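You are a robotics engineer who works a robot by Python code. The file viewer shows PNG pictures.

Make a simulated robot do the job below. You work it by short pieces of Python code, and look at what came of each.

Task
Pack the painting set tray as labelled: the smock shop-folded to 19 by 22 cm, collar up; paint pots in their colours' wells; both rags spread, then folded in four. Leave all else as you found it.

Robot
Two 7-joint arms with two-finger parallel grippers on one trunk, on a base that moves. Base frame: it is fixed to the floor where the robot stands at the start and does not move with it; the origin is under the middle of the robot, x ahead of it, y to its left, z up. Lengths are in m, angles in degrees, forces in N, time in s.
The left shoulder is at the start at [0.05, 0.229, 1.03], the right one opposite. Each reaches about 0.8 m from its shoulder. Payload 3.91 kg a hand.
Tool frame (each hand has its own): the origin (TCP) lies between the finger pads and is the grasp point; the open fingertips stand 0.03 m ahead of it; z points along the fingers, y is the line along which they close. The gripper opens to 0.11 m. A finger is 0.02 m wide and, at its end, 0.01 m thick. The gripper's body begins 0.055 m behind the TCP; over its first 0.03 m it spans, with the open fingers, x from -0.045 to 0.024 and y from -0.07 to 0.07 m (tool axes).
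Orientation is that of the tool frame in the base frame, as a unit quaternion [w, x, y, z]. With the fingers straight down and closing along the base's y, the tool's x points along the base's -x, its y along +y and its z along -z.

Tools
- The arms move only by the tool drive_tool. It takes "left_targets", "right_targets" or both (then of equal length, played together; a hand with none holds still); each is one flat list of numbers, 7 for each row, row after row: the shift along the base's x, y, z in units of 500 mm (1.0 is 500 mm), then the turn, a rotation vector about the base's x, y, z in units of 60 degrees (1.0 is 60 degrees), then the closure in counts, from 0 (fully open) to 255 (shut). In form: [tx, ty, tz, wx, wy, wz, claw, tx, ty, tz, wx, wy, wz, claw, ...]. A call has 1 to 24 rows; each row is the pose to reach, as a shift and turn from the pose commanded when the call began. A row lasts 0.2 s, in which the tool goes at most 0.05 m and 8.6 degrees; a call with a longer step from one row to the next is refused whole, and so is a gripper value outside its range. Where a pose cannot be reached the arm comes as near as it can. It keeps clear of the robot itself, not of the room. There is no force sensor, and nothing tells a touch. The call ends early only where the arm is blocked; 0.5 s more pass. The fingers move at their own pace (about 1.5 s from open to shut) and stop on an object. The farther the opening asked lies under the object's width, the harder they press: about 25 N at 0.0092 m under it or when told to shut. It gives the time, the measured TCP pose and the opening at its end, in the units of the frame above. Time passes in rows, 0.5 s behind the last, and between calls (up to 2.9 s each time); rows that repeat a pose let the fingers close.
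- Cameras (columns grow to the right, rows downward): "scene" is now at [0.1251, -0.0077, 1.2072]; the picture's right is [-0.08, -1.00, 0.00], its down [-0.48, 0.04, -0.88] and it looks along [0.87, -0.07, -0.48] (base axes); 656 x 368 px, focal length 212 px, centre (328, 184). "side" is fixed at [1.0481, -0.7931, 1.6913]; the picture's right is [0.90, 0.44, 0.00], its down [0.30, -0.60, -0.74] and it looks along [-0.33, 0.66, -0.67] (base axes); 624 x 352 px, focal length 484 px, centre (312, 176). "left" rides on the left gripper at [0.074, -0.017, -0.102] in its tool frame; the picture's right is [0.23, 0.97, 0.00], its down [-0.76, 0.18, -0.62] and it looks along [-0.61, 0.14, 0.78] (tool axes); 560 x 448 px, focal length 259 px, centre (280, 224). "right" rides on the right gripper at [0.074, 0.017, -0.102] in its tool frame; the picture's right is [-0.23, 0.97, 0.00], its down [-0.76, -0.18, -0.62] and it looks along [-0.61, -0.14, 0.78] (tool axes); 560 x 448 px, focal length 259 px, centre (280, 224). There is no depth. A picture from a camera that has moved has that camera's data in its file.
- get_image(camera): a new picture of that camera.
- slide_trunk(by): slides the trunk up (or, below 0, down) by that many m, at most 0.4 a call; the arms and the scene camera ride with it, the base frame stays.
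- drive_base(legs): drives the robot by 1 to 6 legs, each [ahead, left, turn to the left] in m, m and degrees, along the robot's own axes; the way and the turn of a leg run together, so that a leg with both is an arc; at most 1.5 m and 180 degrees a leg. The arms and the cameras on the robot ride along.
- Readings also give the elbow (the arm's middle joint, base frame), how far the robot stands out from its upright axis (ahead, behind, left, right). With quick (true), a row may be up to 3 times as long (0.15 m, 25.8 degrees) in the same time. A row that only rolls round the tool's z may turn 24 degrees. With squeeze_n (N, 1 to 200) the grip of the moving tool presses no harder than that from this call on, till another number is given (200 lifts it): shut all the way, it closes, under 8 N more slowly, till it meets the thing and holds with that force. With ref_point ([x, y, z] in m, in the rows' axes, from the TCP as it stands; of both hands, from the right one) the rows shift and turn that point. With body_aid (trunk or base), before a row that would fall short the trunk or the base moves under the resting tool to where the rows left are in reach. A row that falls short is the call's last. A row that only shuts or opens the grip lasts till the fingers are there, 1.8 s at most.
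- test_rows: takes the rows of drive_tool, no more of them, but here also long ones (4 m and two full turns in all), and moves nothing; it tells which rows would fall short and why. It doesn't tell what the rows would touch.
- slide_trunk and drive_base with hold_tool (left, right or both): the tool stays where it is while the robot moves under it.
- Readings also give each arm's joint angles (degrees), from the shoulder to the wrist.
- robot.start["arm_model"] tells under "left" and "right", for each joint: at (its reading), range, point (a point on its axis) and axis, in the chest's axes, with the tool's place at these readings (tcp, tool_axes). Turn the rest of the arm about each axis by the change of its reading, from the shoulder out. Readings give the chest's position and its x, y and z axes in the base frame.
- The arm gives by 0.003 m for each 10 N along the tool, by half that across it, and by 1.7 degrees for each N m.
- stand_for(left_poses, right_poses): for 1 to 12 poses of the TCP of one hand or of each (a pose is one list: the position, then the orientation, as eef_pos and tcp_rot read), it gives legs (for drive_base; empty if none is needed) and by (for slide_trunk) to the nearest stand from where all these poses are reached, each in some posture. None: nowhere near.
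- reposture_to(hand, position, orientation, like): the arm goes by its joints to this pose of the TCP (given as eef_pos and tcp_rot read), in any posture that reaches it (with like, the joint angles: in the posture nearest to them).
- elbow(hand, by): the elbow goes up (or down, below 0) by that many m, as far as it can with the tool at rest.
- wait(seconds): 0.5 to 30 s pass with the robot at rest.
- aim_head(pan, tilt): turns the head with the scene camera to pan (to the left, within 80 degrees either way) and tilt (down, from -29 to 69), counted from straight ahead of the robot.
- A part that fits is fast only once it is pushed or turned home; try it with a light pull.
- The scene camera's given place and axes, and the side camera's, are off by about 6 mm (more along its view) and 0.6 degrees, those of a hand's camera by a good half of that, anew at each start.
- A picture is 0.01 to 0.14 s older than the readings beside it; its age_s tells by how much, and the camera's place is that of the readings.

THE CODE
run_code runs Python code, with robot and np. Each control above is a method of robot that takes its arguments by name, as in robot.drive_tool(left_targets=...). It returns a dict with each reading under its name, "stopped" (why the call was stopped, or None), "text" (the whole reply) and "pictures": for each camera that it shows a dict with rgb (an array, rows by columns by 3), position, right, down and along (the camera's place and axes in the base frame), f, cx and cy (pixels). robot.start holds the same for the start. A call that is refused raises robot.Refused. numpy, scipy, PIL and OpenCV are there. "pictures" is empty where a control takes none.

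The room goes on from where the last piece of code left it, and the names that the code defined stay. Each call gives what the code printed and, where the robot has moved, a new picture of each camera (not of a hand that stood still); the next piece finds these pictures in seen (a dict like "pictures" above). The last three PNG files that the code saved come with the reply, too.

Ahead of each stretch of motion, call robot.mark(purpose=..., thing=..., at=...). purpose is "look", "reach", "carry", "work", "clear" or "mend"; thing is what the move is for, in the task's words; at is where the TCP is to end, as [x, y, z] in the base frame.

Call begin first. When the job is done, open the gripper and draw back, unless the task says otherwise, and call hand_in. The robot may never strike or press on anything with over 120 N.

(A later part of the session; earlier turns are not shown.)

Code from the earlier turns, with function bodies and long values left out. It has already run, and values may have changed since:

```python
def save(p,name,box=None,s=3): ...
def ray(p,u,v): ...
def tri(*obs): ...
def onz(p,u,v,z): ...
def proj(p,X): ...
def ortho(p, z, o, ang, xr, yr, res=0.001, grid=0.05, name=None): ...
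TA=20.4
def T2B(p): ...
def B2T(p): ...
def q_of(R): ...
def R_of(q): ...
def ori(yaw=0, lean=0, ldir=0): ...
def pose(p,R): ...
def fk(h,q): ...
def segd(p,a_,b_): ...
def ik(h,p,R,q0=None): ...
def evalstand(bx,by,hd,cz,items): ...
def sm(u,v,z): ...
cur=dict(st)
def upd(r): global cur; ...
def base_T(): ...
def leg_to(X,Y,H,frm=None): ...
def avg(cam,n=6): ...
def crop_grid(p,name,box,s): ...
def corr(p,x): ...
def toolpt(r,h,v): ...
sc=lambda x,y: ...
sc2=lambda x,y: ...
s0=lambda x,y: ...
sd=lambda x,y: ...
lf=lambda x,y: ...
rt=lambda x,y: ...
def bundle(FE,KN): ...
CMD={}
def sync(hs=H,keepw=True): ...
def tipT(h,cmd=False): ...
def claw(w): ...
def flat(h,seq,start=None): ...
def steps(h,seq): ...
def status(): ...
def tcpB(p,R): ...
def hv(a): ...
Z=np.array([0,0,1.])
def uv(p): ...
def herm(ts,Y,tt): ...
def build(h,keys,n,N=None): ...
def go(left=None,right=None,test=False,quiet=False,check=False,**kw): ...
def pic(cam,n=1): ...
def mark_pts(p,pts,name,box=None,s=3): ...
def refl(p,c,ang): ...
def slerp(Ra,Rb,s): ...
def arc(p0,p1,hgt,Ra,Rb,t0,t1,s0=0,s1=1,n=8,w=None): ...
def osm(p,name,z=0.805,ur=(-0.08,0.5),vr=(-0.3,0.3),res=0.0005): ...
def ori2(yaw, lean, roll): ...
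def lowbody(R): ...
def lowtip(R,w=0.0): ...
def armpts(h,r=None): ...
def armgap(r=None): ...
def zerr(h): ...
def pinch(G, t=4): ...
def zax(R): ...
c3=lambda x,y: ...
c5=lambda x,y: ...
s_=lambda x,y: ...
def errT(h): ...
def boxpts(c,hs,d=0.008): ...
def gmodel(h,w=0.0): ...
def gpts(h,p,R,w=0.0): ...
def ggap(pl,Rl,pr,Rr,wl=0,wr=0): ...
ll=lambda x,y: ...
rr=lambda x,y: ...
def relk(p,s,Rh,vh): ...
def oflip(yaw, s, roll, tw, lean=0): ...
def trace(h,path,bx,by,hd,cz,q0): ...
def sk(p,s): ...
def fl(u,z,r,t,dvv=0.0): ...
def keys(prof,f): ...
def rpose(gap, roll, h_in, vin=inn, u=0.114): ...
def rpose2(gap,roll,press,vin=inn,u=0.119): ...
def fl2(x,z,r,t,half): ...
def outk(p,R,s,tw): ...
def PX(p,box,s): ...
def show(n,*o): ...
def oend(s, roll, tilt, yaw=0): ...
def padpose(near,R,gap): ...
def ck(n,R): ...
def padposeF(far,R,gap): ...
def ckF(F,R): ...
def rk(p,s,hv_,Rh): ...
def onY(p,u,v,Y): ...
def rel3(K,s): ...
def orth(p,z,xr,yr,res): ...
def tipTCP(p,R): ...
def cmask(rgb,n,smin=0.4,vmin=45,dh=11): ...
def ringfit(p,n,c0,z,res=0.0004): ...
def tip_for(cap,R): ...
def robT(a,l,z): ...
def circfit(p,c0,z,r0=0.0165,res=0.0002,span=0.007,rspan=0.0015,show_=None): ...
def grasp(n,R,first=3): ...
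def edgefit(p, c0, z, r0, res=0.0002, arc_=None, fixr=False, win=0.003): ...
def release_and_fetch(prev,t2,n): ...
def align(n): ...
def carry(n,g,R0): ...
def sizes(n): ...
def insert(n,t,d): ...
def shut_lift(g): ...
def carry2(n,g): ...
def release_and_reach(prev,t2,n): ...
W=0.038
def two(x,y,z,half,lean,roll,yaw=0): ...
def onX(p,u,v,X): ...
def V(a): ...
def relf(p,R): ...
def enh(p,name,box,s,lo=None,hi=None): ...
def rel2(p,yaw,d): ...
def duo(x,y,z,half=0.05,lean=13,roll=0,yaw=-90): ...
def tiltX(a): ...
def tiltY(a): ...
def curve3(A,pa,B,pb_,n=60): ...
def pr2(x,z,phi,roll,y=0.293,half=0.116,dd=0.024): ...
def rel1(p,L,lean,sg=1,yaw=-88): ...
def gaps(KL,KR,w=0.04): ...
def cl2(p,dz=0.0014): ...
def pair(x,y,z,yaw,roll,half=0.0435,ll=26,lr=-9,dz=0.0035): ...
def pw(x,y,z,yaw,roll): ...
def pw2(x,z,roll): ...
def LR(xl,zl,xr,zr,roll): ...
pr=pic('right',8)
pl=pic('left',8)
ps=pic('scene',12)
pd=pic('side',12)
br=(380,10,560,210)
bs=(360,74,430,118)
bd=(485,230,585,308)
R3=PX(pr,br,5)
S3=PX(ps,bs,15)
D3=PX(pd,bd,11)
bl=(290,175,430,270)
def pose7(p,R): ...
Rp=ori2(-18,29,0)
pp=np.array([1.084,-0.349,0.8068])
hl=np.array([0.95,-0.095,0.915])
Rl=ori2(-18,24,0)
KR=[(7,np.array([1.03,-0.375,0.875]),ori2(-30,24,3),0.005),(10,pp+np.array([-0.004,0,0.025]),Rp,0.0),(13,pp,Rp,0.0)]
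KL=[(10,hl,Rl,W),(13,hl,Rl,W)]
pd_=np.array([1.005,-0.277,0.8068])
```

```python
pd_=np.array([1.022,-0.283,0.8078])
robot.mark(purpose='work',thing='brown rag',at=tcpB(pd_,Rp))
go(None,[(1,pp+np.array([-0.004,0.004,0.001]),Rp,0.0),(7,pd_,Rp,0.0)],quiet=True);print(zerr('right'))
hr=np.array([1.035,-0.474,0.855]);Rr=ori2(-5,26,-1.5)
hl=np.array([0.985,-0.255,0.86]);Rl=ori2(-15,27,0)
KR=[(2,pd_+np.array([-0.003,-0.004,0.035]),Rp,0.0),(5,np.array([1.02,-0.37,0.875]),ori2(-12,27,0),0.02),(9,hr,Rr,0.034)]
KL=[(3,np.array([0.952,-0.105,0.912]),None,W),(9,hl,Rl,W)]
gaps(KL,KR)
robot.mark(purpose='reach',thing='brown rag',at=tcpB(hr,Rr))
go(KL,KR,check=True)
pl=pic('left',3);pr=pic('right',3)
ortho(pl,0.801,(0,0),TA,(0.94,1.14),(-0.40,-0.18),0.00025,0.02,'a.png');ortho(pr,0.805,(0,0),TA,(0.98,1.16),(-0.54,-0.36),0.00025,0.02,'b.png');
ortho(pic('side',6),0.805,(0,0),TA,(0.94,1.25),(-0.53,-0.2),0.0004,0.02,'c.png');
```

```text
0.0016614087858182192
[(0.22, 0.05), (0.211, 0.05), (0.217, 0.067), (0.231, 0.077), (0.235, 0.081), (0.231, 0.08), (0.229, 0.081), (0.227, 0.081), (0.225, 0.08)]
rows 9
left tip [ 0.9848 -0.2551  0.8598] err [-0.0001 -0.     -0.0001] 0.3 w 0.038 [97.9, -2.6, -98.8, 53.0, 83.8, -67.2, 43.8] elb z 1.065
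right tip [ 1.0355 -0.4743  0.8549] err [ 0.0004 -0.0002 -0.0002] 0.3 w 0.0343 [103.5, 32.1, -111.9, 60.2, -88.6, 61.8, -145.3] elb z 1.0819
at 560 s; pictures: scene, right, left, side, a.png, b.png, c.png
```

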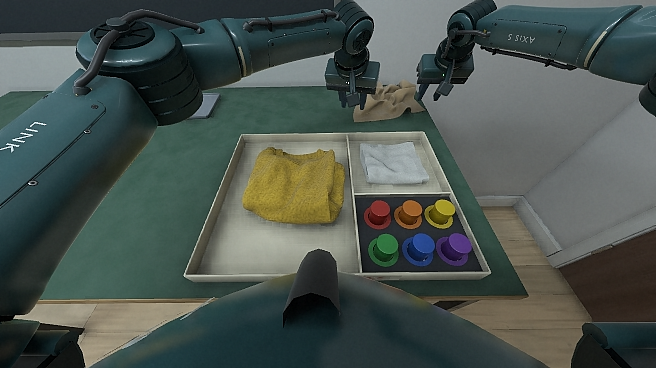

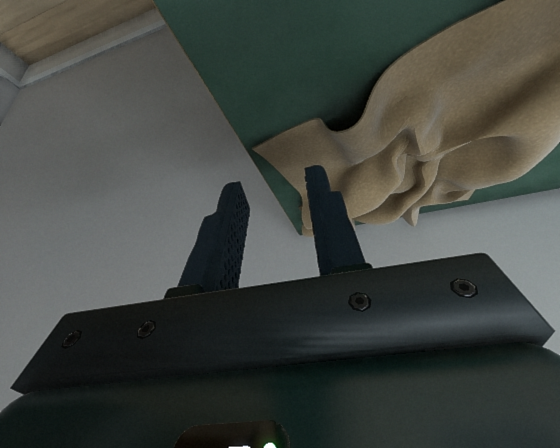

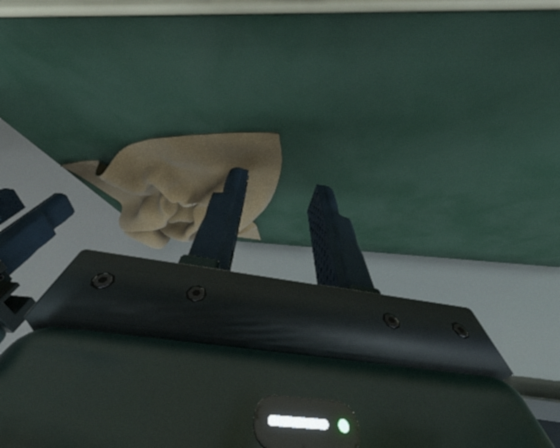

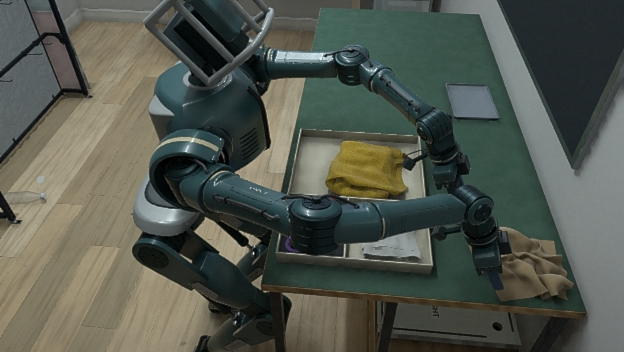

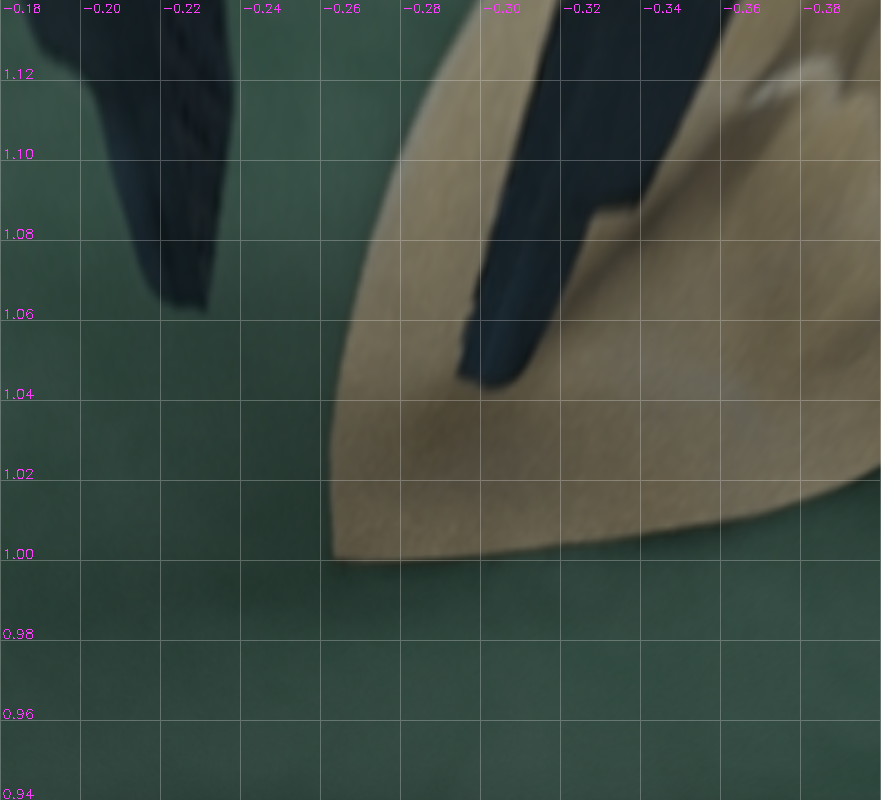

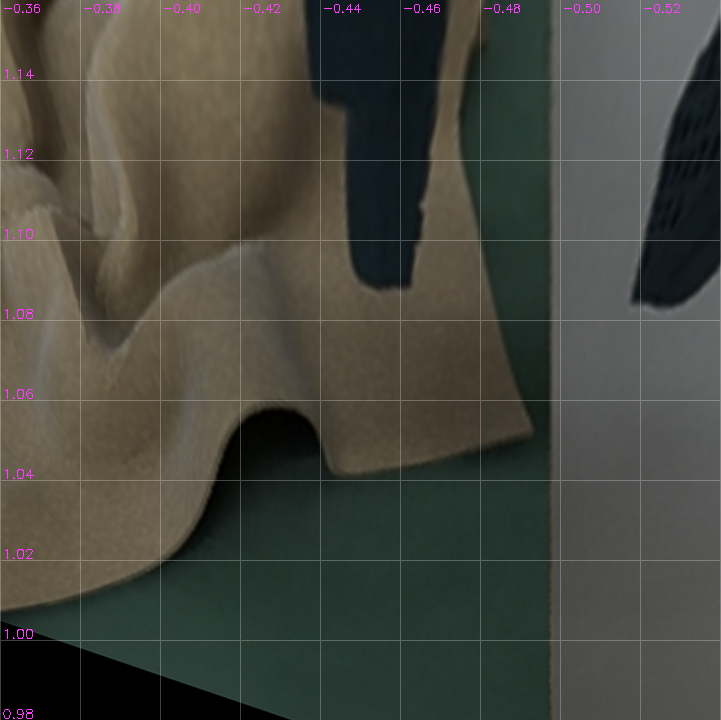

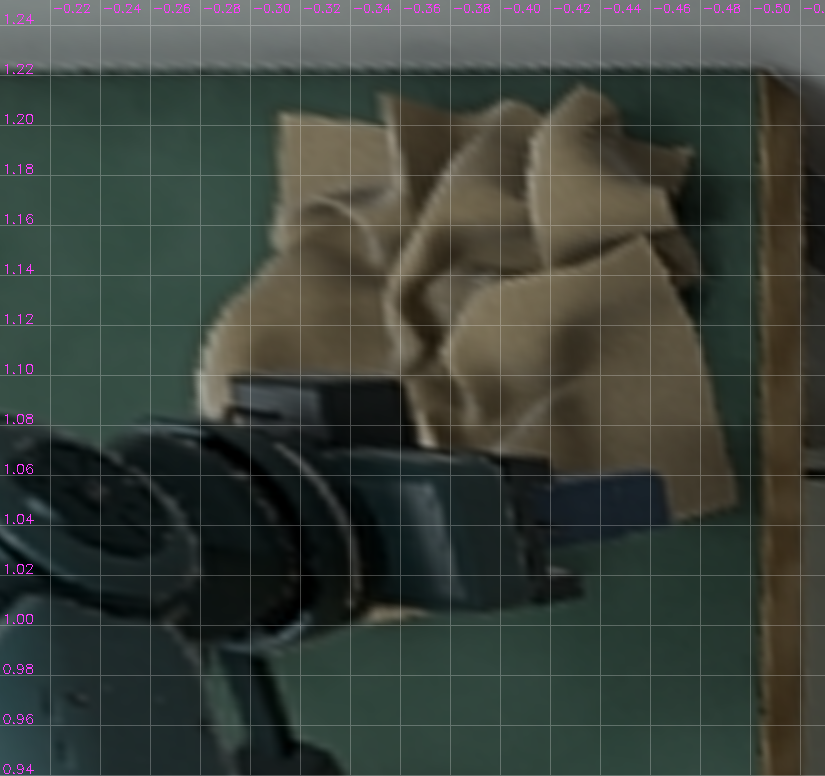

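```python
Rl=ori2(-10,28,0);Rr=ori2(8,26,-0.5)
gl=np.array([1.021,-0.2665,0.8018]);gr=np.array([1.071,-0.4835,0.8068])
robot.mark(purpose='reach',thing='brown rag',at=tcpB(gr,Rr))
go([(4,gl+np.array([-0.002,0,0.012]),Rl,W),(6,gl,Rl,W)],[(4,gr+np.array([-0.002,0,0.012]),Rr,0.03),(6,gr,Rr,0.03)],check=True)
print(zerr('left'),zerr('right'))
enh(pic('left',2),'a.png',(180,90,380,290),4);enh(pic('right',2),'b.png',(180,90,380,290),4)
```

```text
rows 6 right hand would fall short: row 5, 6 (row 5: joint 7 at its end (1 is at the shoulder); short by 0.006 m and 1.0 degrees; another posture of the arm reaches the last pose; with body_aid the robot looks for a place from which the rows are in reach)
Traceback (most recent call last):
  File "code236", line 4, in <module>
    go([(4,gl+np.array([-0.002,0,0.012]),Rl,W),(6,gl,Rl,W)],[(4,gr+np.array([-0.002,0,0.012]),Rr,0.03),(6,gr,Rr,0.03)],check=True)
    ~~^^^^^^^^^^^^^^^^^^^^^^^^^^^^^^^^^^^^^^^^^^^^^^^^^^^^^^^^^^^^^^^^^^^^^^^^^^^^^^^^^^^^^^^^^^^^^^^^^^^^^^^^^^^^^^^^^^^^^^^^^^^^
  File "code12", line 33, in go
    if bad: raise ValueError('out of reach; nothing moved')
            ^^^^^^^^^^^^^^^^^^^^^^^^^^^^^^^^^^^^^^^^^^^^^^^
ValueError: out of reach; nothing moved
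at 560 s; pictures: scene, side
```

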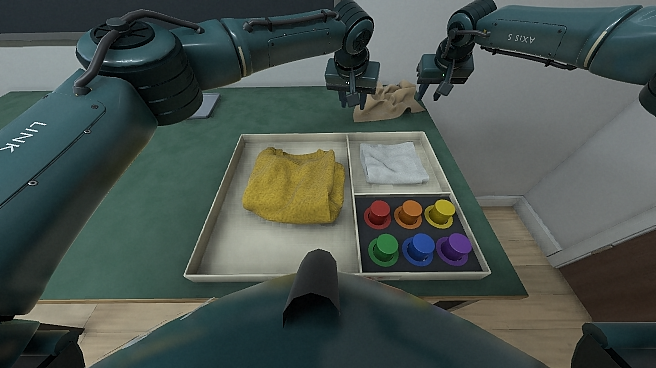

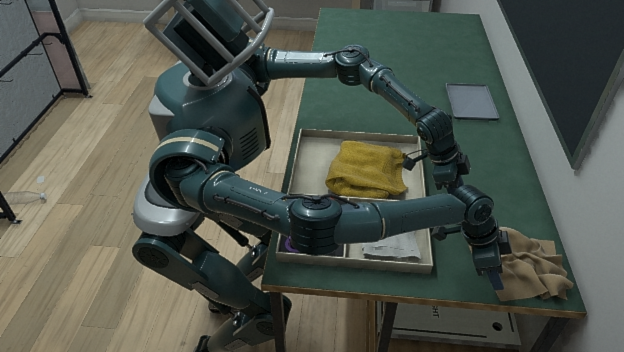

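```python
status()
```

```text
left tip [ 0.9848 -0.2551  0.8598] err [-0.0001 -0.     -0.0001] 0.3 w 0.038 [97.9, -2.6, -98.8, 53.0, 83.8, -67.2, 43.8] elb z 1.065
right tip [ 1.0355 -0.4743  0.8549] err [ 0.0004 -0.0002 -0.0002] 0.3 w 0.0343 [103.5, 32.1, -111.9, 60.2, -88.6, 61.8, -145.3] elb z 1.0819
at 560 s; pictures: none, as the robot has not moved
```

```python
pl=pic('left',3);pr=pic('right',3);ps=pic('side',3)
save(pl,'/tmp/a.png',s=2);save(pr,'/tmp/b.png',s=2)
ortho(ps,0.803,(0,0),TA,(0.65,1.25),(-0.6,0.0),0.0008,0.05,'/tmp/c.png')
```

```text
at 560 s; pictures: a.png, b.png, c.png
```

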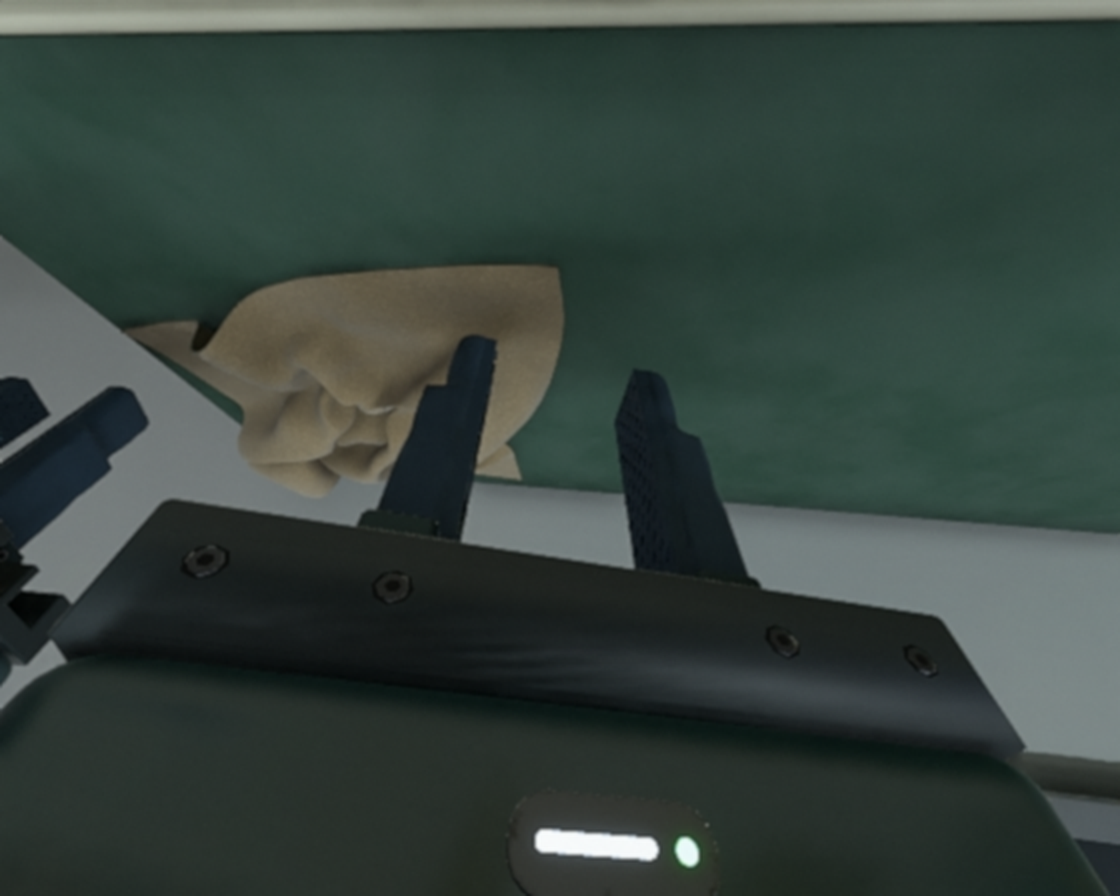

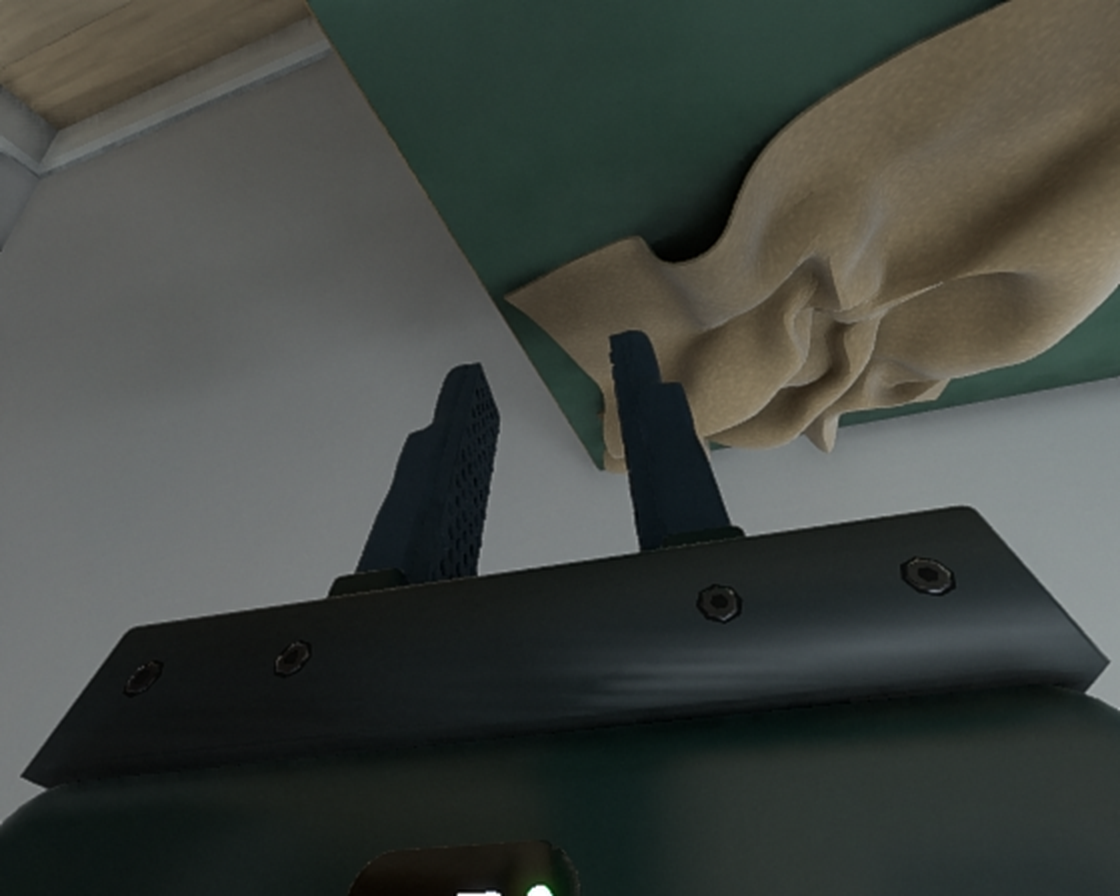

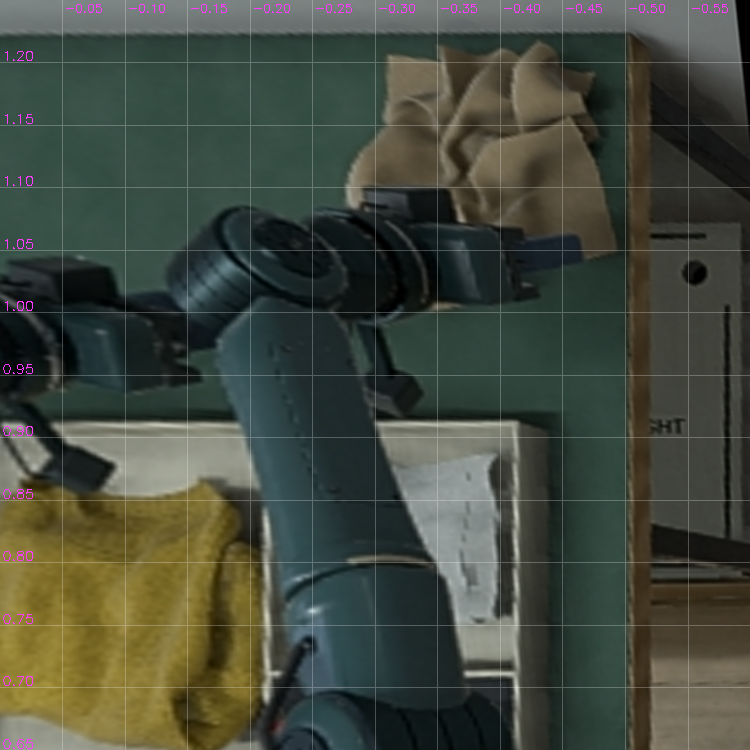

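```python
P=PX(pr,(0,0),2)
for n,(x,y) in dict(corner=(505,298),e1=(550,335),e2=(597,378),n1=(637,238),t1=(460,252),t2=(570,425)).items():
    print('R',n,np.round(B2T(onz(*P(x,y),0.804)),4))
P=PX(pl,(0,0),2)
for n,(x,y) in dict(corner=(558,268),e1=(563,320),e2=(552,375),n1=(480,265),rc=(128,330)).items():
    print('L',n,np.round(B2T(onz(*P(x,y),0.7995)),4))
gl=np.array([1.021,-0.2665,0.8018]);gr=np.array([1.071,-0.481,0.8068])
for yaw in (3,0,-2):
    print(yaw,go(None,[(4,gr,ori2(yaw,28,0),0.029)],test=True))
```

```text
R corner [ 1.0528 -0.4936  0.804 ]
R e1 [ 1.0791 -0.485   0.804 ]
R e2 [ 1.117  -0.4746  0.804 ]
R n1 [ 1.043 -0.444  0.804]
R t1 [ 1.028  -0.4989  0.804 ]
R t2 [ 1.1554 -0.4985  0.804 ]
L corner [ 1.0018 -0.2638  0.7995]
L e1 [ 1.0311 -0.2635  0.7995]
L e2 [ 1.0731 -0.2713  0.7995]
L n1 [ 1.0018 -0.2933  0.7995]
L rc [ 1.0545 -0.4854  0.7995]
rows 4 every row is in reach
3 True
rows 4 every row is in reach
0 True
rows 4 every row is in reach
-2 True
at 560 s; pictures: scene, side
```

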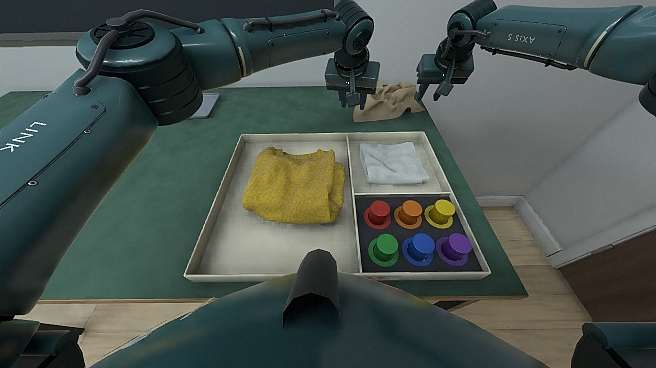

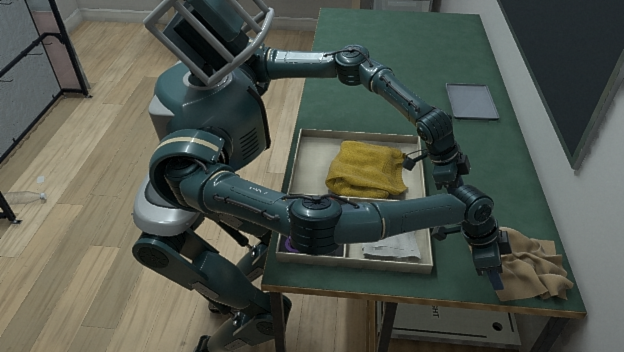

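```python
Rl=ori2(-6,28,0);Rr=ori2(2,28,0)
robot.mark(purpose='reach',thing='brown rag, two near corners',at=tcpB(gl,Rl))
go([(3,gl+Z*0.012,Rl,W),(5,gl,Rl,W)],[(3,gr+Z*0.012,Rr,0.029),(5,gr,Rr,0.029)],check=True)
print(zerr('left'),zerr('right'))
```

```text
rows 5
left tip [ 1.0208 -0.2668  0.8044] err [-0.0002 -0.0002  0.0026] 0.1 w 0.0377 [89.6, -16.1, -100.1, 27.1, 80.4, -63.2, 42.0] elb z 1.0199
right tip [ 1.0706 -0.4814  0.8098] err [-0.0005 -0.0004  0.0029] 0.2 w 0.029 [94.4, 27.9, -107.6, 45.4, -84.3, 54.6, -163.0] elb z 1.0408
0.0026115722142323605 0.0029115722142324385
at 561 s; pictures: scene, right, left, side
```

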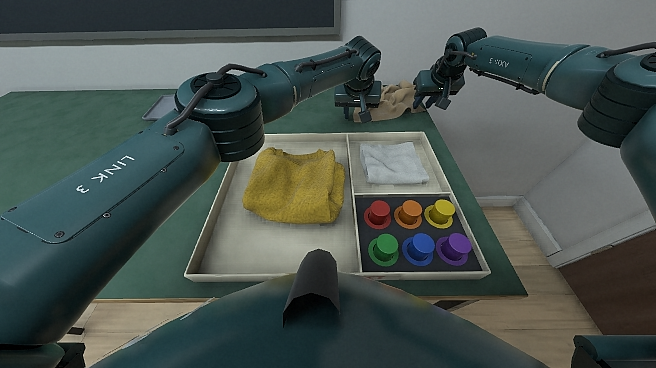

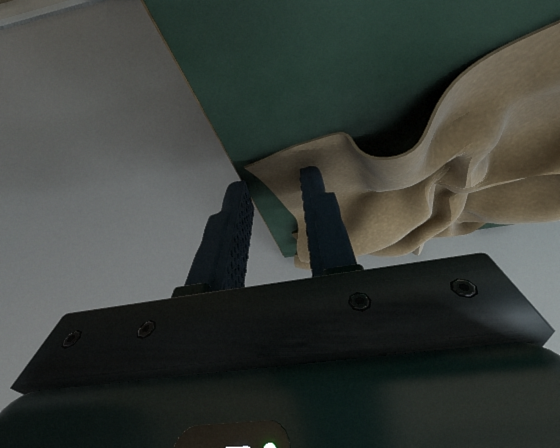

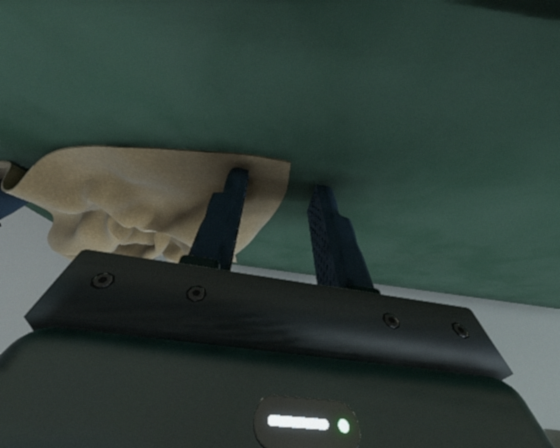

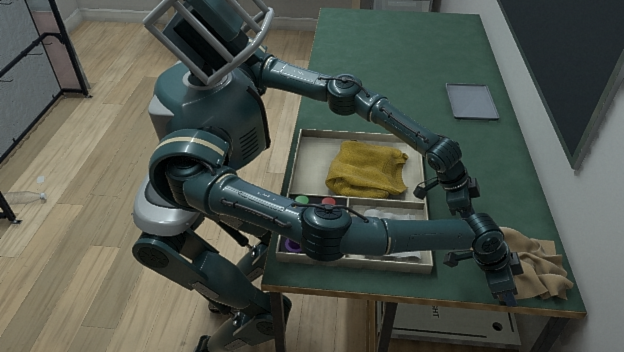

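```python
robot.mark(purpose='reach',thing='brown rag, pinch two corners',at=tcpB(gl,Rl))
a=np.radians(-6);b=np.radians(2)
pinch({'left':-0.0175*np.array([-np.sin(a),np.cos(a),0]),'right':0.013*np.array([-np.sin(b),np.cos(b),0])})
save(pic('left',2),'/tmp/a.png',(140,80,420,300),3);save(pic('right',2),'/tmp/b.png',(140,80,420,300),3)
```

```text
left press 0.0026 contact z 0.8002
right press 0.0029 contact z 0.8055
rows 5
left tip [ 1.0197 -0.2833  0.8049] err [0.0004 0.0005 0.0022] 0.3 w 0.0025 [88.5, -22.8, -99.0, 16.4, 80.7, -63.3, 37.7] elb z 1.0151
right tip [ 1.0703 -0.4691  0.8099] err [-0.0003 -0.0011  0.0019] 0.3 w 0.0057 [94.6, 27.2, -107.8, 46.5, -85.0, 54.6, -160.9] elb z 1.0421
at 562 s; pictures: scene, right, left, side, a.png, b.png
```

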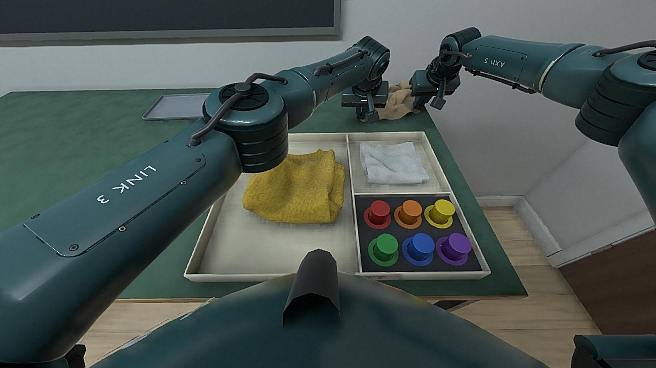

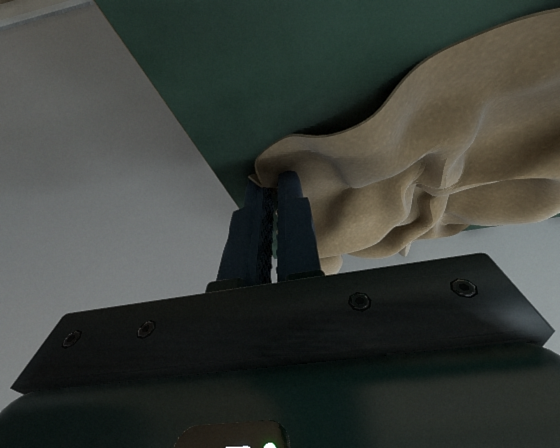

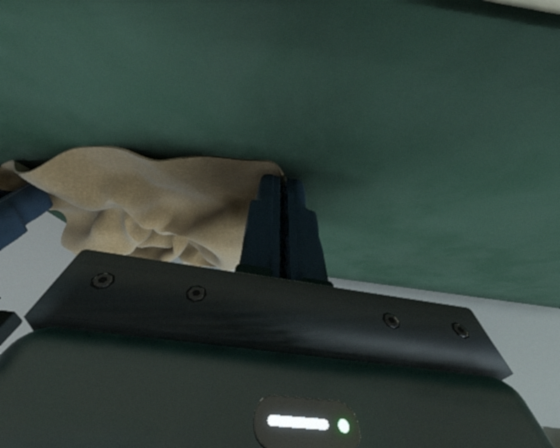

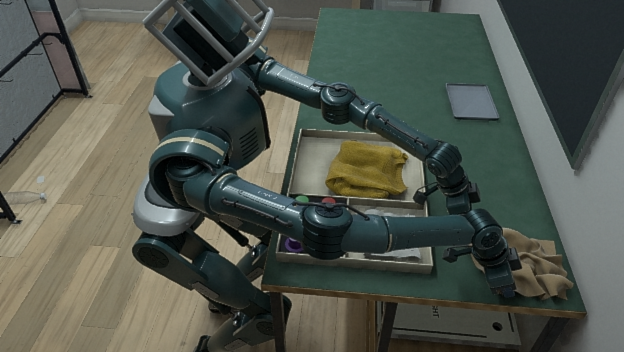

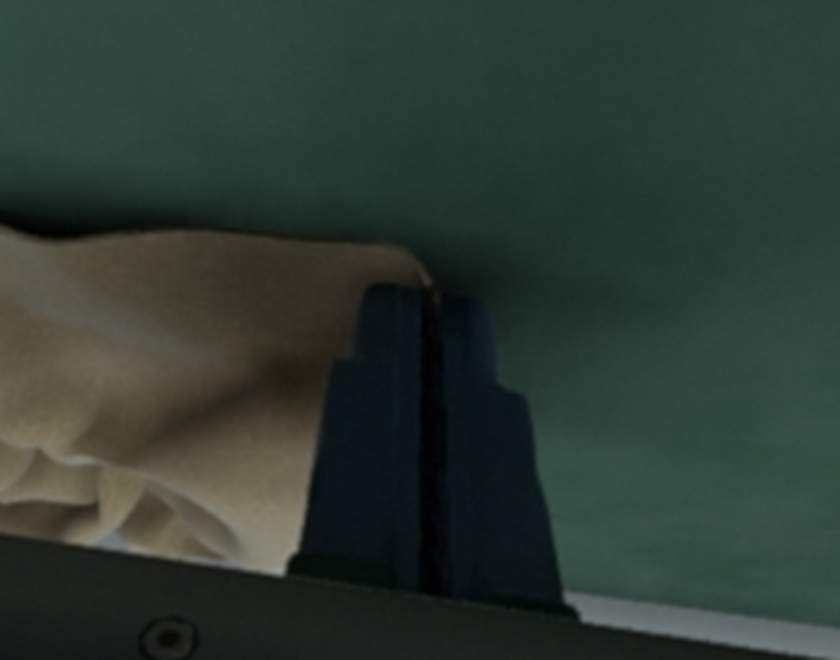

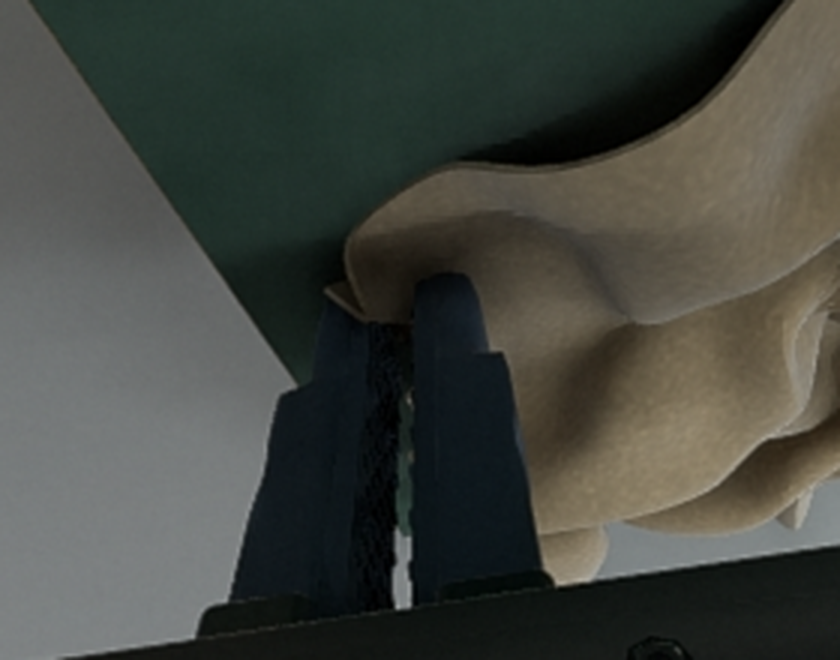

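```python
pL=tipT('left',1);pR=tipT('right',1)
k1=two(1.015,-0.365,0.99,0.104,24,0);k2=two(0.985,-0.33,1.11,0.107,22,4);k3=two(0.955,-0.19,1.135,0.108,22,6)
KL=[(2,pL+Z*0.04,None,0.0),(6,*k1[0],0.0),(10,*k2[0],0.0),(15,*k3[0],0.0)]
KR=[(2,pR+Z*0.04,None,0.0),(6,*k1[1],0.0),(10,*k2[1],0.0),(15,*k3[1],0.0)]
robot.mark(purpose='carry',thing='brown rag, lift it open',at=tcpB(*k3[0]))
go(KL,KR,check=True)
save(pic('side',2),'/tmp/a.png',(300,40,620,320),3);save(pic('scene',2),'/tmp/b.png',(130,0,530,300),3)
```

```text
rows 15 left hand would fall short: row 4, 5, 6, 7, 8, 9, 10, 11 (row 4: joint 2 at its end (1 is at the shoulder); short by 0.03 m and 2.0 degrees; another posture of the arm reaches the last pose; with body_aid the robot looks for a place from which the rows are in reach)
Traceback (most recent call last):
  File "code242", line 7, in <module>
    go(KL,KR,check=True)
    ~~^^^^^^^^^^^^^^^^^^
  File "code12", line 33, in go
    if bad: raise ValueError('out of reach; nothing moved')
            ^^^^^^^^^^^^^^^^^^^^^^^^^^^^^^^^^^^^^^^^^^^^^^^
ValueError: out of reach; nothing moved
at 562 s; pictures: scene, side
```

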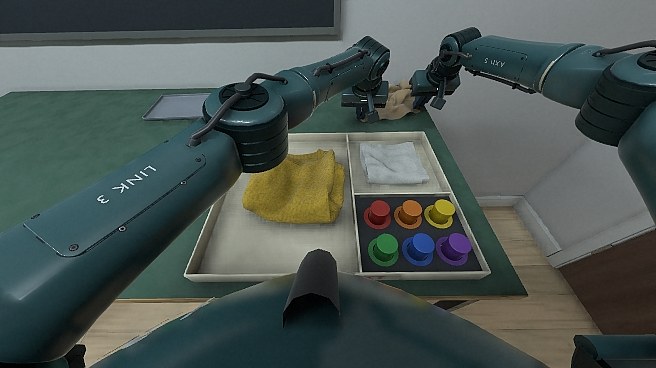

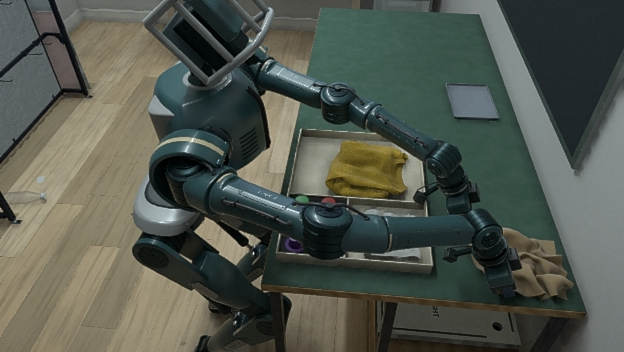

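```python
def mk(a,b,c):
    k1=two(*a);k2=two(*b);k3=two(*c)
    KL=[(2,pL+Z*0.04+np.array([-0.008,0.008,0]),None,0.0),(6,*k1[0],0.0),(10,*k2[0],0.0),(15,*k3[0],0.0)]
    KR=[(2,pR+Z*0.04+np.array([-0.012,0.002,0]),None,0.0),(6,*k1[1],0.0),(10,*k2[1],0.0),(15,*k3[1],0.0)]
    return KL,KR
for a,b,c in [((0.995,-0.335,0.98,0.104,32,0),(0.97,-0.28,1.11,0.107,34,2),(0.955,-0.19,1.135,0.108,30,5)),
              ((0.98,-0.32,0.98,0.104,34,0),(0.955,-0.26,1.11,0.107,38,2),(0.95,-0.19,1.135,0.108,36,5))]:
    KL,KR=mk(a,b,c);print(go(KL,KR,test=True))
```

```text
rows 15 every row is in reach
True
rows 15 every row is in reach
True
at 562 s; pictures: scene, side
```

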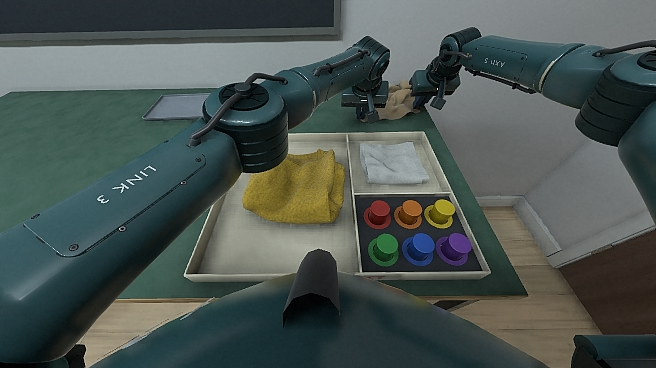

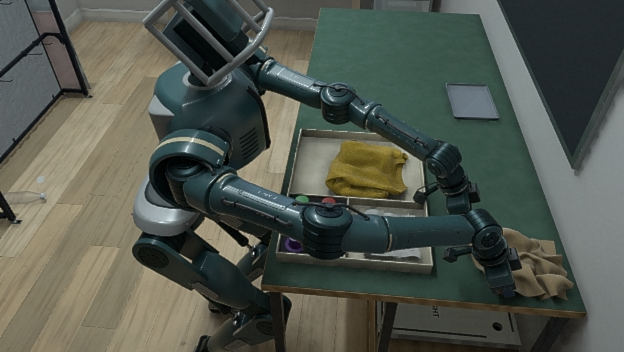

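```python
KL,KR=mk((0.995,-0.335,0.98,0.104,32,0),(0.97,-0.28,1.11,0.107,34,2),(0.955,-0.19,1.135,0.108,30,5))
robot.mark(purpose='carry',thing='brown rag, lift it open',at=tcpB(KL[-1][1],KL[-1][2]))
go(KL,KR)
save(pic('side',2),'/tmp/a.png',(300,40,620,320),3);save(pic('scene',2),'/tmp/b.png',(130,0,530,300),3)
```

```text
rows 15
left tip [ 0.9553 -0.0824  1.1347] err [ 0.0003 -0.0003 -0.0003] 0.1 w 0.0022 [121.9, 17.9, -86.7, 58.6, 92.8, -91.3, 43.4] elb z 1.1851
right tip [ 0.9548 -0.2978  1.139 ] err [-0.0002  0.0003  0.    ] 0.2 w 0.0025 [128.7, 16.8, -100.0, 57.4, -75.8, 85.7, -137.9] elb z 1.212
at 566 s; pictures: scene, right, left, side, a.png, b.png
```

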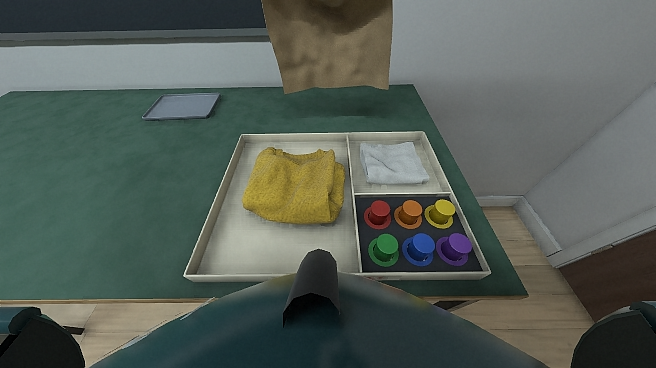

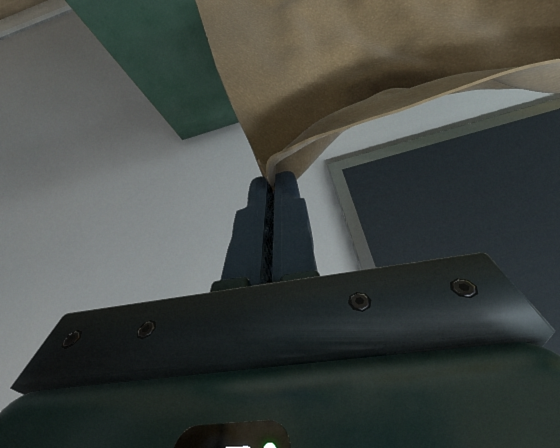

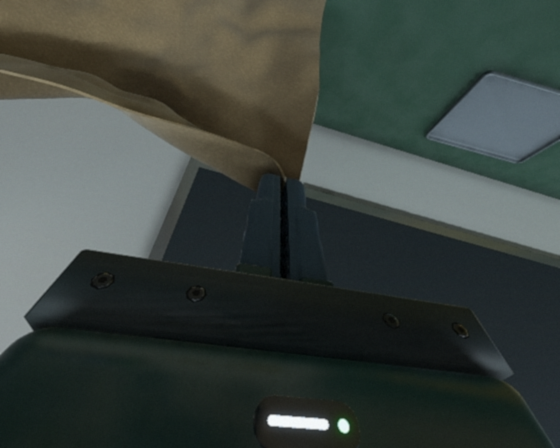

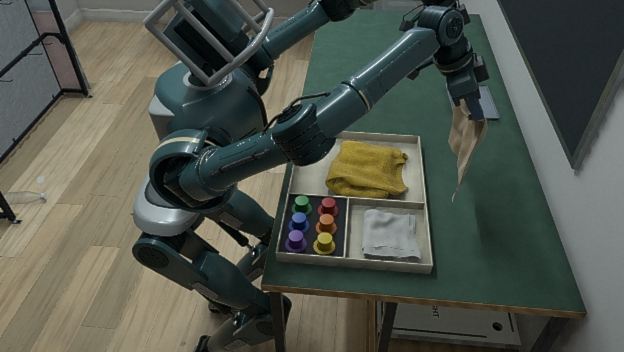

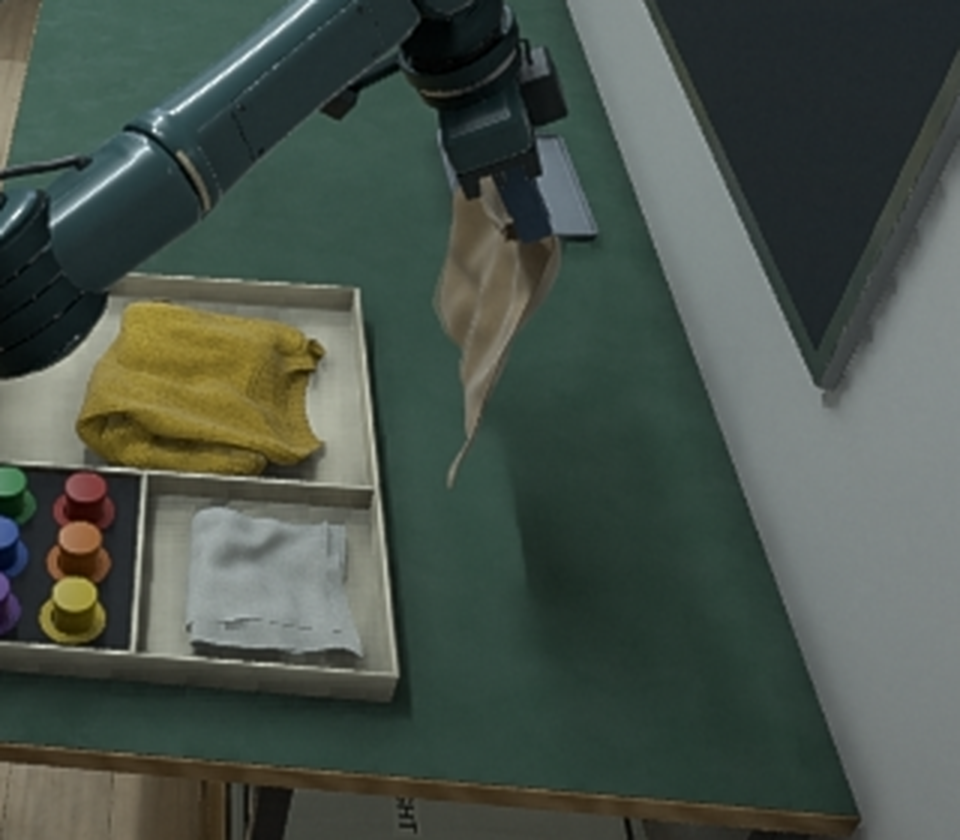

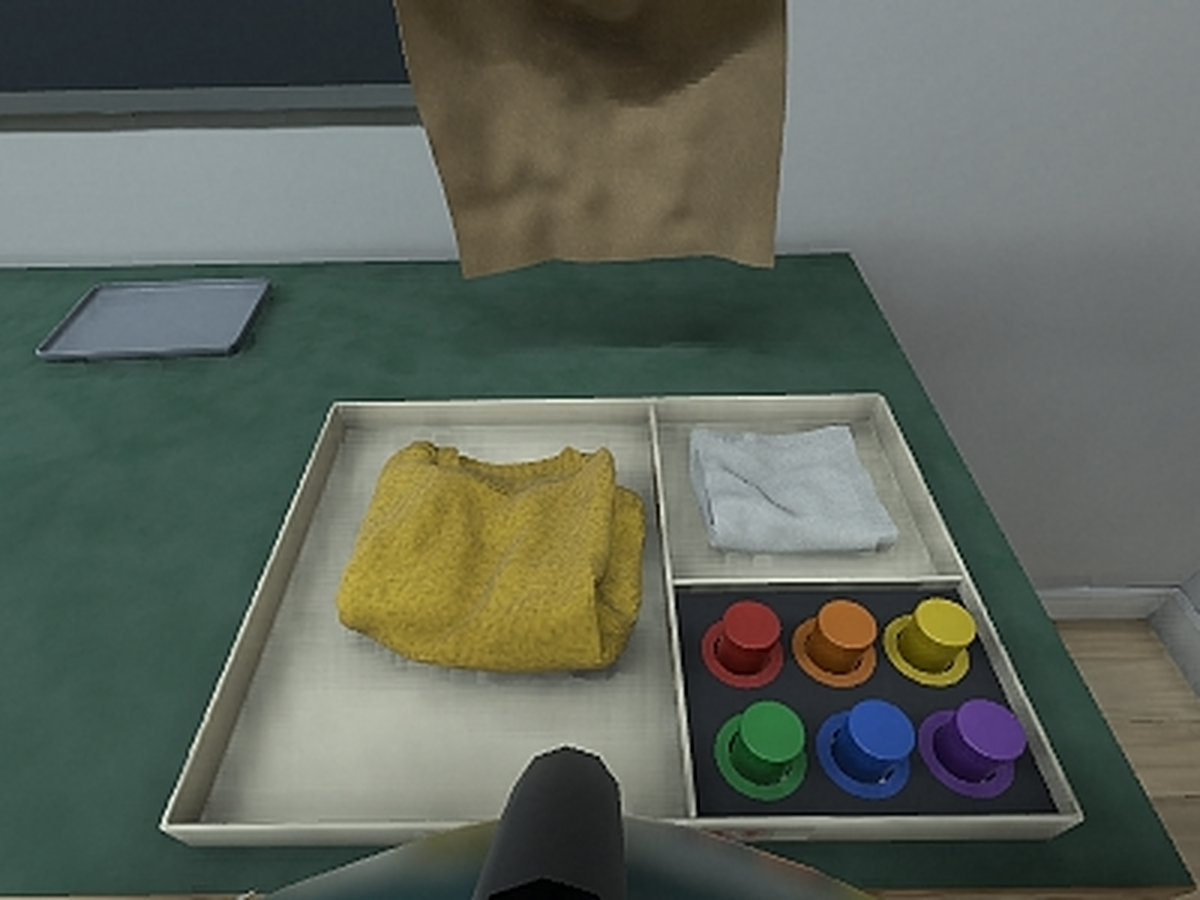

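```python
sc=pic('scene',3);sd=pic('side',3);pl=pic('left',2);pr=pic('right',2)
Ps=PX(sc,(130,0),3);Pd=PX(sd,(300,40),3)
br=show('bottom right',Ps(773,267),Pd(450,487))
for X in (0.95,0.97,0.99):
    print(X,np.round(onX(*Ps(466,277),X),3),np.round(onX(*Ps(620,260),X),3))
enh(sd,'/tmp/a.png',(420,80,520,220),8)
```

```text
bottom right [ 0.9376 -0.3264  0.9257] [0.0023, 0.0023]
0.95 [ 0.95  -0.087  0.917] [ 0.95  -0.209  0.929]
0.97 [ 0.97  -0.083  0.907] [ 0.97  -0.209  0.919]
0.99 [ 0.99  -0.078  0.897] [ 0.99  -0.21   0.909]
at 569 s; pictures: a.png
```

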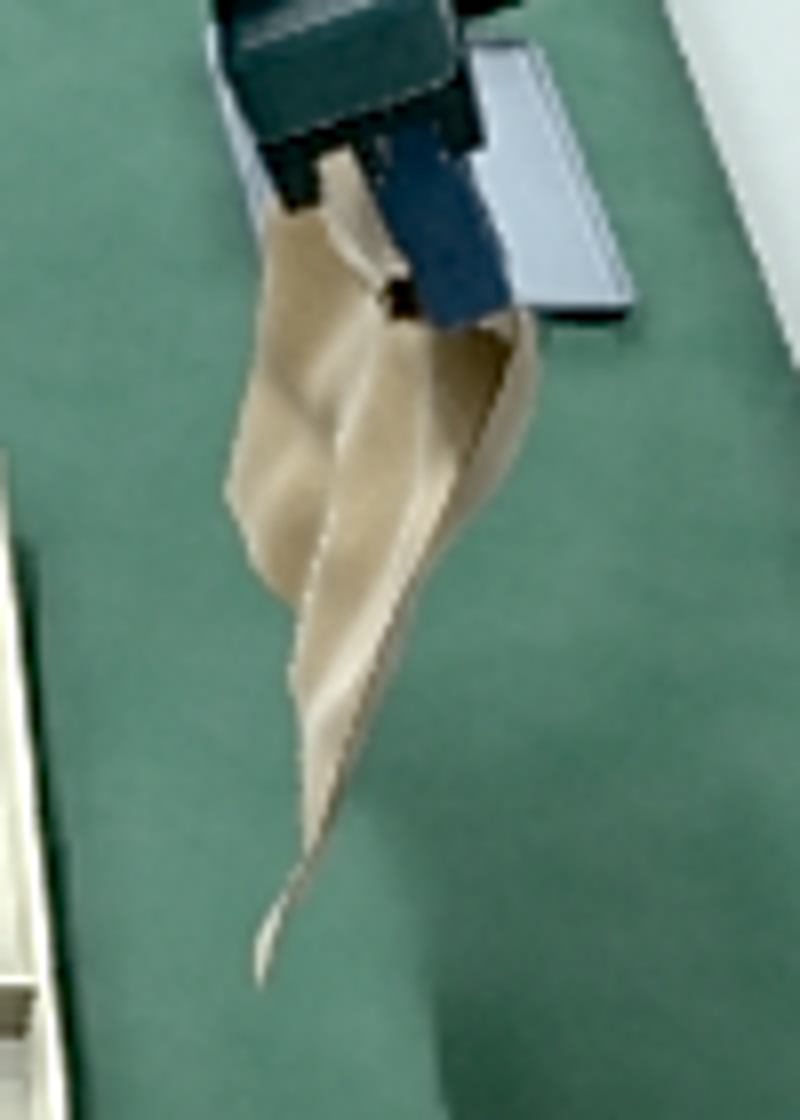

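```python
robot.mark(purpose='carry',thing='brown rag, to the free table area',at=tcpB(np.array([0.889,0.398,1.135]),CMD['left'][1]))
upd(robot.drive_base(legs=[leg_to(0.277,0.29,0)]));sync();status();print(base_T())
save(pic('side',2),'/tmp/a.png',(280,0,560,260),3)
```

```text
left tip [0.8895 0.3982 1.1348] err [0. 0. 0.] 0.0 w 0.0022 [122.0, 17.9, -86.7, 58.6, 92.7, -91.3, 43.4] elb z 1.1861
right tip [0.8883 0.1822 1.139 ] err [0. 0. 0.] 0.0 w 0.0025 [128.7, 16.9, -100.0, 57.5, -75.8, 85.6, -137.9] elb z 1.212
[ 0.2764  0.2925 -0.4   ]
at 574 s; pictures: scene, right, left, side, a.png
```

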